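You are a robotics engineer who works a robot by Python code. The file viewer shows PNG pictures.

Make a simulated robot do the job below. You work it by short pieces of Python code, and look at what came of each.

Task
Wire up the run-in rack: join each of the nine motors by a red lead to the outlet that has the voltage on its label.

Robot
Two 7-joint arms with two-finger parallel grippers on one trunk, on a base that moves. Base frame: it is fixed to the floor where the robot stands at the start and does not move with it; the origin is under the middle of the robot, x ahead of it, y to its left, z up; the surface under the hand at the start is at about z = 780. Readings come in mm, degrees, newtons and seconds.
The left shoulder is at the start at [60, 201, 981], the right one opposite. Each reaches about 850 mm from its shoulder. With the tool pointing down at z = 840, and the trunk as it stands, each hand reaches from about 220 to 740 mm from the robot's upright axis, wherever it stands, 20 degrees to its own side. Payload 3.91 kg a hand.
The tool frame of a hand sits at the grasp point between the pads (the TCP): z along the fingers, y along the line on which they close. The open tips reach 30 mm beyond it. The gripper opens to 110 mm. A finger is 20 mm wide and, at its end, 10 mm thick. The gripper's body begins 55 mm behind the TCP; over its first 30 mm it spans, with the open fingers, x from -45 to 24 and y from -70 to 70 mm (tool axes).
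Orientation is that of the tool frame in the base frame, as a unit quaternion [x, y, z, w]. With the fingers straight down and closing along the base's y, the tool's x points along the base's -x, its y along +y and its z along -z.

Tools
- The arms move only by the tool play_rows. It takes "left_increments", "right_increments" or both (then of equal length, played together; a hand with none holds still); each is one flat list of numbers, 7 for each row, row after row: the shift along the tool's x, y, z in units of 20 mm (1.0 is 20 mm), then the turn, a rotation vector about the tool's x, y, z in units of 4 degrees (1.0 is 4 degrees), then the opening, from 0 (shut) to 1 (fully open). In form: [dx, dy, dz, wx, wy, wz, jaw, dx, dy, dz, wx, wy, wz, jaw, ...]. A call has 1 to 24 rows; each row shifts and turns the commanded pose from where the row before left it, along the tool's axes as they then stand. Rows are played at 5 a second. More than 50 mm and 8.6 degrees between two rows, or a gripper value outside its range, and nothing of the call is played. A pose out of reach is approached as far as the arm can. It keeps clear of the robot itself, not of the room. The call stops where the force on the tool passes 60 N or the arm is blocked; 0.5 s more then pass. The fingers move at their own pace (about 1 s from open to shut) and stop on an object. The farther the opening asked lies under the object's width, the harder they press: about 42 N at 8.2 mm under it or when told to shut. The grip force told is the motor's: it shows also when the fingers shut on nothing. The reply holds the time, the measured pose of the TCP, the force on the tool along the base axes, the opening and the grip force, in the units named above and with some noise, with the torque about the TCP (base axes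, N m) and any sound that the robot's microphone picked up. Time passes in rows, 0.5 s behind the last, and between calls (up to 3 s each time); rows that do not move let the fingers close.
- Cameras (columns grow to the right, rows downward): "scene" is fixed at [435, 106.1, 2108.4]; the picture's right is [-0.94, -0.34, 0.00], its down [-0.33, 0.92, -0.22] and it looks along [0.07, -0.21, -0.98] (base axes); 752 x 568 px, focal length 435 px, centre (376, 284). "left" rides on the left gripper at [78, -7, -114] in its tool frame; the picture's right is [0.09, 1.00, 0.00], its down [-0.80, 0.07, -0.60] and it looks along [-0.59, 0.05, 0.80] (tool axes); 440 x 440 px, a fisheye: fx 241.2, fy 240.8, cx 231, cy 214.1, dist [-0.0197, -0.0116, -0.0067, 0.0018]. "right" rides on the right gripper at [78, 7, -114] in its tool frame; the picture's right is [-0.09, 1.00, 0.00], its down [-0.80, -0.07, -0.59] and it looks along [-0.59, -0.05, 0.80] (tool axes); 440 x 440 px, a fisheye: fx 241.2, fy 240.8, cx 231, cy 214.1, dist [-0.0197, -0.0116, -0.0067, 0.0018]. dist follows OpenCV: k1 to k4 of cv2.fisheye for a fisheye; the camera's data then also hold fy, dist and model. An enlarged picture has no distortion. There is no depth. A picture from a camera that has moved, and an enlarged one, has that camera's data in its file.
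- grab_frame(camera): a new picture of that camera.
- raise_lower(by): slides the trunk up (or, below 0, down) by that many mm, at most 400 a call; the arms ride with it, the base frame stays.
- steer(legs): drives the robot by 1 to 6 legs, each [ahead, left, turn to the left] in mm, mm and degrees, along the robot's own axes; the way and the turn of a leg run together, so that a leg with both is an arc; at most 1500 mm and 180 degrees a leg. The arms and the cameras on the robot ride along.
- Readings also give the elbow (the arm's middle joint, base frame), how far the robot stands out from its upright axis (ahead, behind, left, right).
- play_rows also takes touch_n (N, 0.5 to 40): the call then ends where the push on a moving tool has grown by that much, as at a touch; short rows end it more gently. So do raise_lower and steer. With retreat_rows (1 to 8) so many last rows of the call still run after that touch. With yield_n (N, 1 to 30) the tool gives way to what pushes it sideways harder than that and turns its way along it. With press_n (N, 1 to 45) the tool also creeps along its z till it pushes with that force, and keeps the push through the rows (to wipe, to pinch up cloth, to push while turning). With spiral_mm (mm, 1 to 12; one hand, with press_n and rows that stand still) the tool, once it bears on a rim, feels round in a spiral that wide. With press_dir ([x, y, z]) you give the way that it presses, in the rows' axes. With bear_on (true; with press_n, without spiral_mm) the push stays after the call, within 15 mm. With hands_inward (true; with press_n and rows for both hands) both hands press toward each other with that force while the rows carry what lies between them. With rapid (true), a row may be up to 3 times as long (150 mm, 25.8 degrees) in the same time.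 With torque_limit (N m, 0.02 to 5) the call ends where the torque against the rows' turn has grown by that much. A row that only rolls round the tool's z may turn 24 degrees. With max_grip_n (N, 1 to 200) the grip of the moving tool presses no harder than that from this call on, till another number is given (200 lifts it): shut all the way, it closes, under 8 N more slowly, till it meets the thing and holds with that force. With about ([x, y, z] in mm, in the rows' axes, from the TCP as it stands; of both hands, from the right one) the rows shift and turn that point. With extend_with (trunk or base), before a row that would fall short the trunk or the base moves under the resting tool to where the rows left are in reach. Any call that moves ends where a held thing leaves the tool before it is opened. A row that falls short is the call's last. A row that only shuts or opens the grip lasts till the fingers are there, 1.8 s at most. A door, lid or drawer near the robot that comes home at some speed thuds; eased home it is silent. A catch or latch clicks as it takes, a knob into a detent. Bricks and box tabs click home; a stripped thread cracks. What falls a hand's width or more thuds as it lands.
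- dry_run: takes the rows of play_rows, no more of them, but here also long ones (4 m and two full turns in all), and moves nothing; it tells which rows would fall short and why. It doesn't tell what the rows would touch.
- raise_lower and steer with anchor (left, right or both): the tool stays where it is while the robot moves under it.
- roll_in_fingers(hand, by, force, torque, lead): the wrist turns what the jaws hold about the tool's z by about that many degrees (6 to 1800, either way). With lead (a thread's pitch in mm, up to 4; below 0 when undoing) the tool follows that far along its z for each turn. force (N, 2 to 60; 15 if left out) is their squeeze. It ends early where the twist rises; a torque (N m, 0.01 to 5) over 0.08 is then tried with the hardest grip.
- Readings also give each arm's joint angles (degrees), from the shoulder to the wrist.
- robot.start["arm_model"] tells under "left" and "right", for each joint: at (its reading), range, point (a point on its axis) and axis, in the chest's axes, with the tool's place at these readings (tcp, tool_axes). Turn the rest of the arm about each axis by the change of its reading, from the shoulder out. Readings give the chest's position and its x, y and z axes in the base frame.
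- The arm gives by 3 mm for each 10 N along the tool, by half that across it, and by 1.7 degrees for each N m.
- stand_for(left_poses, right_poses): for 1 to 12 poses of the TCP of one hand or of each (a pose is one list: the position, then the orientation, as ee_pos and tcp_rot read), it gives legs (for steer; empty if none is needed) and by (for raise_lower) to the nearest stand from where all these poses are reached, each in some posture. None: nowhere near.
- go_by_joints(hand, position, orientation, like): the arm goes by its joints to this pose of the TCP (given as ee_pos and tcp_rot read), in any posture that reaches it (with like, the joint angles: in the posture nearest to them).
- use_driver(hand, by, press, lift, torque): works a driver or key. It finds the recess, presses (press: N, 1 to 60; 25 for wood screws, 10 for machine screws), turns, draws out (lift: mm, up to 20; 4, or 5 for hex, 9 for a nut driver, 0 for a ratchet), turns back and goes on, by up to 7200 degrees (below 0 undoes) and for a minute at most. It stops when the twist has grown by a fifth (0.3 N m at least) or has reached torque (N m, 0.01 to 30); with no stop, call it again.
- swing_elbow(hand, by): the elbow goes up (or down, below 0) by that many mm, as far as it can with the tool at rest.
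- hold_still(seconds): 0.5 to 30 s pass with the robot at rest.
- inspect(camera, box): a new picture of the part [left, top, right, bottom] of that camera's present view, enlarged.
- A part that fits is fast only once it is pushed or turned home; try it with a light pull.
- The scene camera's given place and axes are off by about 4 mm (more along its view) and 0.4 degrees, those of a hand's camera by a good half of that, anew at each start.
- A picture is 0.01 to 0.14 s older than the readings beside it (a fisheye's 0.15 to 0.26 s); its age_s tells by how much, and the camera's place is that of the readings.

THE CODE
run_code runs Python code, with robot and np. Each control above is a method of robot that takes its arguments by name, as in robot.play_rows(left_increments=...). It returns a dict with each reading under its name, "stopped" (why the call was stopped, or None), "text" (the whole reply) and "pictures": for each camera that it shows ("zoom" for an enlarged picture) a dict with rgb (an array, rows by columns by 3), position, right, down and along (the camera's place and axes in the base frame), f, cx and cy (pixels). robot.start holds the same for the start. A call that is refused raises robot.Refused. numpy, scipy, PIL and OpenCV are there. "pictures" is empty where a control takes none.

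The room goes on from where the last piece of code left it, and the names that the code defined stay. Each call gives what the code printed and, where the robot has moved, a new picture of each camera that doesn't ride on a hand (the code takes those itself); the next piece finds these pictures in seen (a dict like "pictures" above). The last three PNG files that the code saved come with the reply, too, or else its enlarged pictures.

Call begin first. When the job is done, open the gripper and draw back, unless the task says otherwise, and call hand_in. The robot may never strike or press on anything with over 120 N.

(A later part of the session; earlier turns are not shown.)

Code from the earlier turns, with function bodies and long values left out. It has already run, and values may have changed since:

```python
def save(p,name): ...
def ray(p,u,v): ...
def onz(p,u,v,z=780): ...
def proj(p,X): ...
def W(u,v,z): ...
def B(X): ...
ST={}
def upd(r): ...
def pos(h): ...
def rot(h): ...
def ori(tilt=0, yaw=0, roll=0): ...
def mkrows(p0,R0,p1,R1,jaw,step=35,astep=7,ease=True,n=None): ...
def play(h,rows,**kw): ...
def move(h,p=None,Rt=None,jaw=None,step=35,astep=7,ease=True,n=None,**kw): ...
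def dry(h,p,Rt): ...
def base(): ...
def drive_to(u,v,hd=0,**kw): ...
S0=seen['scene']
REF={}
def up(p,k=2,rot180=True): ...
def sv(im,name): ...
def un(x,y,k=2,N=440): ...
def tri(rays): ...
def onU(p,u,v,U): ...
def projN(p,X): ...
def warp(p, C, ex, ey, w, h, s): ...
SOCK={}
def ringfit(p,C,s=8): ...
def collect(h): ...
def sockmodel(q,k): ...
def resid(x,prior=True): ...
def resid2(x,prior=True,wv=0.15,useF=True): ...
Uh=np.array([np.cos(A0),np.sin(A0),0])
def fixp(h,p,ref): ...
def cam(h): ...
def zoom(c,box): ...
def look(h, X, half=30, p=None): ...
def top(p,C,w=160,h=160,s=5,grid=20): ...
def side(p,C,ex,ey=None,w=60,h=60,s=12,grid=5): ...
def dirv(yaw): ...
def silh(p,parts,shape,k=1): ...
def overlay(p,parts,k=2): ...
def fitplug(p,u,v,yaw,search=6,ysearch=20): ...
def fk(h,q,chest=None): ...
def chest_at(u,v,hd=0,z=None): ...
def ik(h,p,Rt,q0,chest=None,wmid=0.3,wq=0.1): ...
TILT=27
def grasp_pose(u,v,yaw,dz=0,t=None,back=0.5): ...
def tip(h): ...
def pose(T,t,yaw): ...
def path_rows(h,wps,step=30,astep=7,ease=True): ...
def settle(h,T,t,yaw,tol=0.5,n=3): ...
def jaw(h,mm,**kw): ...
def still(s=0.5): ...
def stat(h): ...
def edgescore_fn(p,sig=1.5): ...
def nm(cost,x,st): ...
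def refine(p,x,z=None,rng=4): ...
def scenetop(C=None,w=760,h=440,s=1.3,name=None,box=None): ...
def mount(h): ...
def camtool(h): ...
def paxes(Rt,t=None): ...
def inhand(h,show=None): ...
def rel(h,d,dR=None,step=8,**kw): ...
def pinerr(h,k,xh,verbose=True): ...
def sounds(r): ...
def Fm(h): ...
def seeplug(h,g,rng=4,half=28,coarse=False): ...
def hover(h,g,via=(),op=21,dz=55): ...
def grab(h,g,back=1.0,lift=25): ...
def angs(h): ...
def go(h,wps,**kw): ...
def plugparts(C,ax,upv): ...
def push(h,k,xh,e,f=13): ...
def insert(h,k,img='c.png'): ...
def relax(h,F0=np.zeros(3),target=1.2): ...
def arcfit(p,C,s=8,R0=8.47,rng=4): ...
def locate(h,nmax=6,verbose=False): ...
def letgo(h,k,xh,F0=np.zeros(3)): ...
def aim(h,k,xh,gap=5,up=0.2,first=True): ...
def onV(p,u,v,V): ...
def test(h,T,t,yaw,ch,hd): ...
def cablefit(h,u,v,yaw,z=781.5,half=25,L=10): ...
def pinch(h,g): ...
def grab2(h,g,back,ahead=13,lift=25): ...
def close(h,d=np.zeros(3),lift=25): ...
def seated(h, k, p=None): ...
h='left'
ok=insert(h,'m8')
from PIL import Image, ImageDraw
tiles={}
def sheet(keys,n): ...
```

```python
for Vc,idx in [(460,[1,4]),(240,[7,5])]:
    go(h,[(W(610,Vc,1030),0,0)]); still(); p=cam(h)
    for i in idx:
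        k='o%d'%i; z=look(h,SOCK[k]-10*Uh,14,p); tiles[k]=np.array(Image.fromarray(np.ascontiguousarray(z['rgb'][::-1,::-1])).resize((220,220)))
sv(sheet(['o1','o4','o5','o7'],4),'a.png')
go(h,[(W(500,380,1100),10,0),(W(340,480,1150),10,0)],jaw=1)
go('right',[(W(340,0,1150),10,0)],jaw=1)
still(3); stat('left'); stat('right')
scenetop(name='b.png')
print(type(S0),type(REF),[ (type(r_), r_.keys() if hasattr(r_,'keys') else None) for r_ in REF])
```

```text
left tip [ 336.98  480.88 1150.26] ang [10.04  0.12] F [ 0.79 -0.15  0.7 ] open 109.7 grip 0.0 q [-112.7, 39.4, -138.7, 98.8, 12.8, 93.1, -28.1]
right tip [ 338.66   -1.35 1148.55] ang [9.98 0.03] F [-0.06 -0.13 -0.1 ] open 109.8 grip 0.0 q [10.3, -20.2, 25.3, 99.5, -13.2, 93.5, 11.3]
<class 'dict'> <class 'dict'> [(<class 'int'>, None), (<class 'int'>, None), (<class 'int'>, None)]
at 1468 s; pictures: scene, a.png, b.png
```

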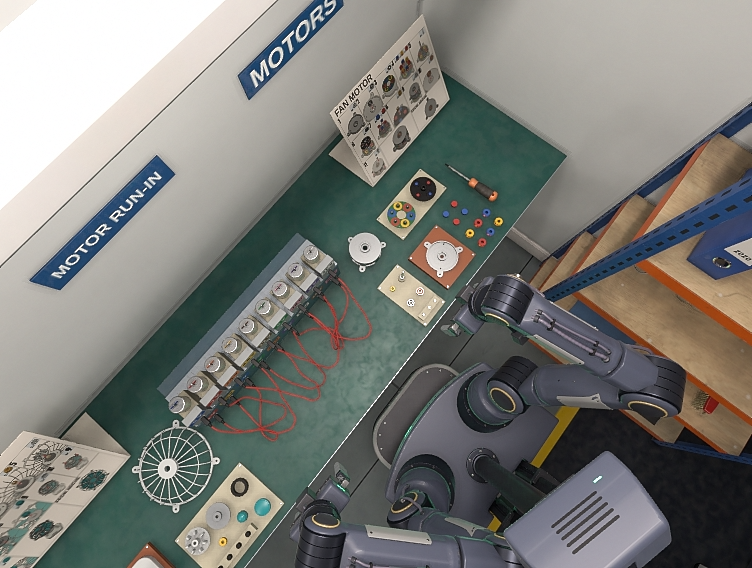

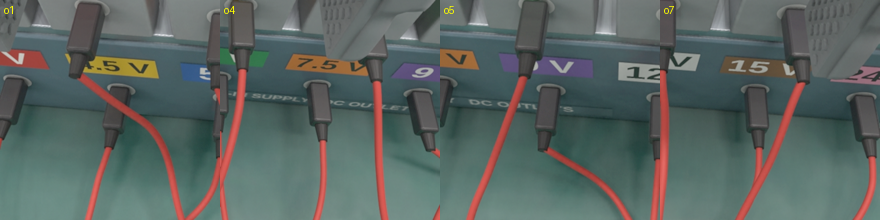

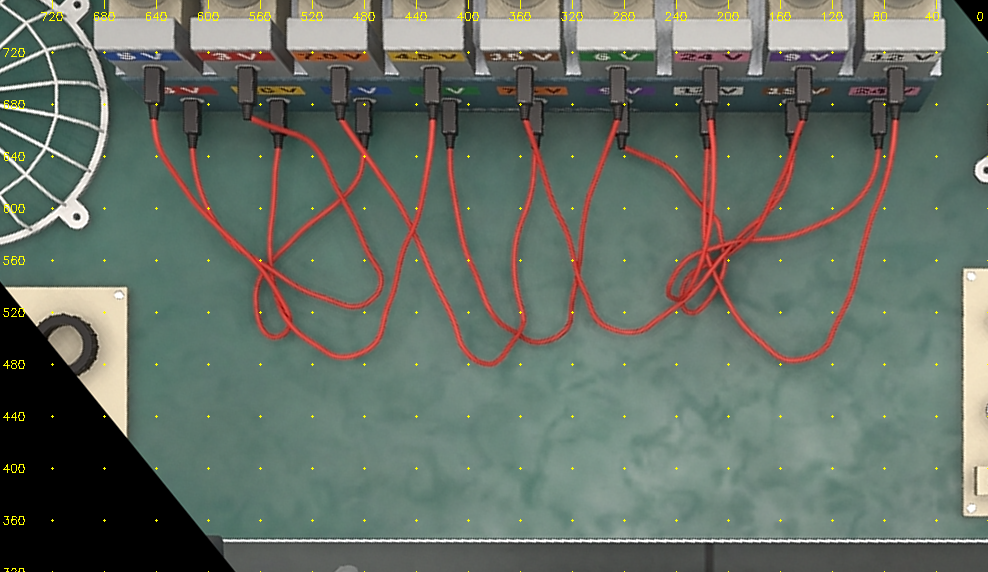

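```python
s0=robot.start['pictures']['scene']['rgb'].astype(float); s1=robot.grab_frame(camera='scene')['pictures']['scene']['rgb'].astype(float)
import cv2
d=cv2.GaussianBlur(np.abs(s1*(s0.mean()/s1.mean())-s0).max(2),(0,0),0.8)
sv(np.hstack([s0,s1]).astype(np.uint8),'a.png')
sv(cv2.resize(np.clip(d*3,0,255).astype(np.uint8),None,fx=1.5,fy=1.5)[...,None].repeat(3,2),'b.png')
print(ST.get('heard'))
```

```text
snap
at 1468 s; pictures: a.png, b.png
```

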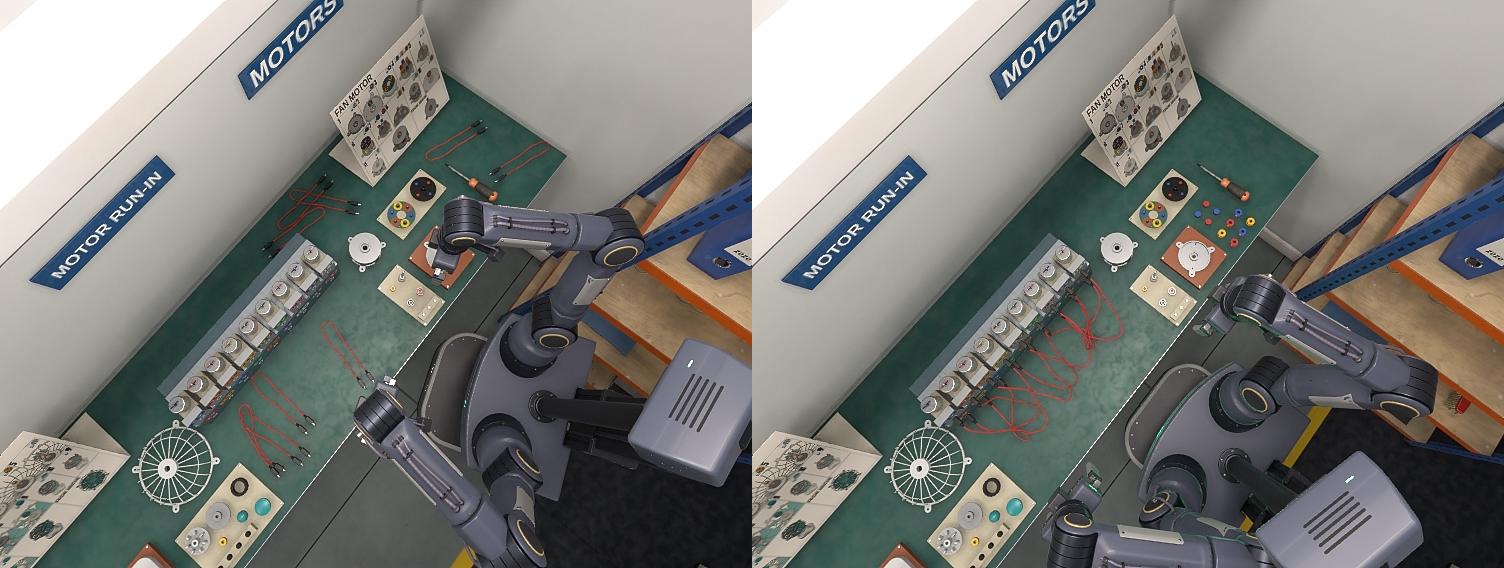

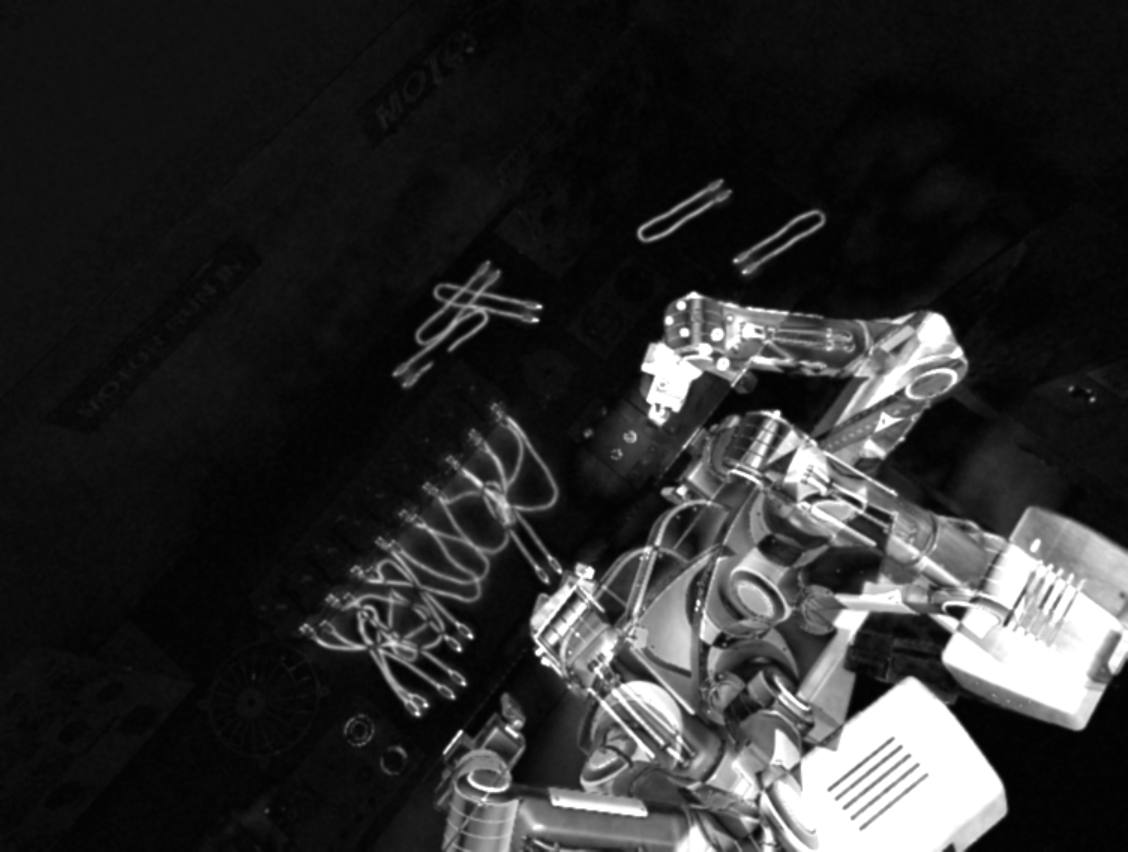

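```python
p0=robot.start['pictures']['scene']
def g_(a): return cv2.resize(a.mean(2).astype(np.float32),None,fx=8,fy=8,interpolation=cv2.INTER_CUBIC)
for nm_,(cx,cy,r_) in dict(ring=(239,487,11),cap=(262,507,10),bearO=(420,291,6),bearB=(411,302,6),bush=(392,289,5),ref=(218,516,12)).items():
    a=g_(s0[cy-r_:cy+r_+1,cx-r_:cx+r_+1]); b=g_(s1[cy-r_-5:cy+r_+6,cx-r_-5:cx+r_+6])
    m=cv2.matchTemplate(b,a,cv2.TM_CCOEFF_NORMED); _,mx,_,loc=cv2.minMaxLoc(m); dpx=(np.array(loc)-40)/8
    print(nm_,dpx,'≈ %.1f mm'%(np.linalg.norm(dpx)*3.05),round(mx,2))
cr=lambda s,x0,y0:cv2.resize(s[y0:y0+80,x0:x0+80].astype(np.uint8),None,fx=5,fy=5,interpolation=cv2.INTER_CUBIC)
sv(np.vstack([np.hstack([cr(s0,205,460),cr(s1,205,460)]),np.hstack([cr(s0,370,255),cr(s1,370,255)])]),'a.png')
print({k:(v['rgb'].shape if isinstance(v,dict) else type(v)) for k,v in REF.items()})
```

```text
ring [0.12 0.25] ≈ 0.9 mm 0.99
cap [-0.12  0.25] ≈ 0.9 mm 0.97
bearO [0. 0.] ≈ 0.0 mm 0.83
bearB [0. 0.] ≈ 0.0 mm 0.89
bush [-0.12  0.12] ≈ 0.5 mm 0.85
ref [0. 0.] ≈ 0.0 mm 1.0
{0: (568, 752, 3), 1: (568, 752, 3), 2: (568, 752, 3)}
at 1468 s; pictures: a.png
```

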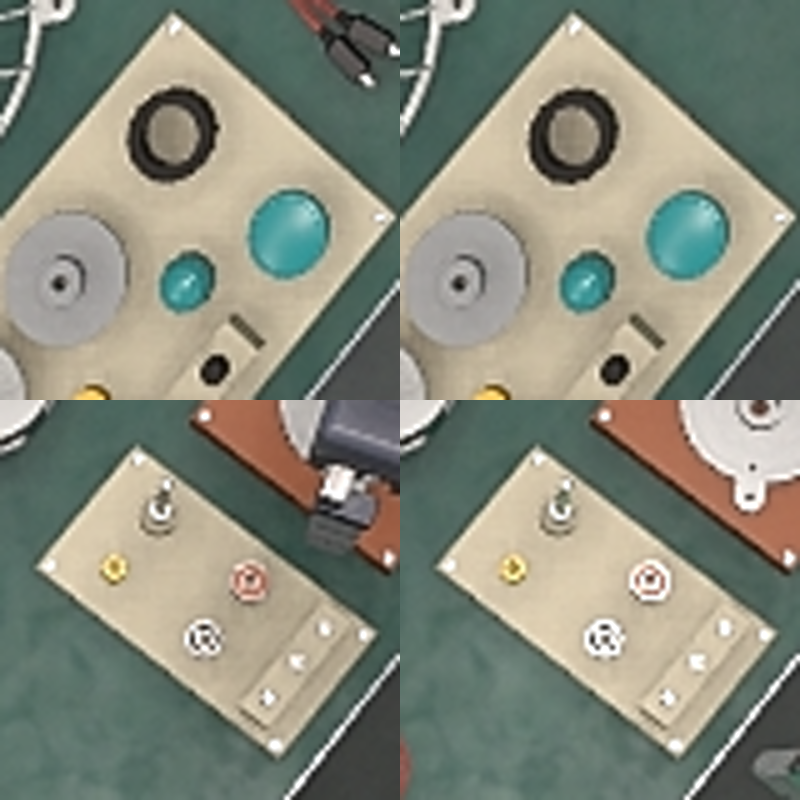

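Request:
hand_in()

```text
Handed in.
```

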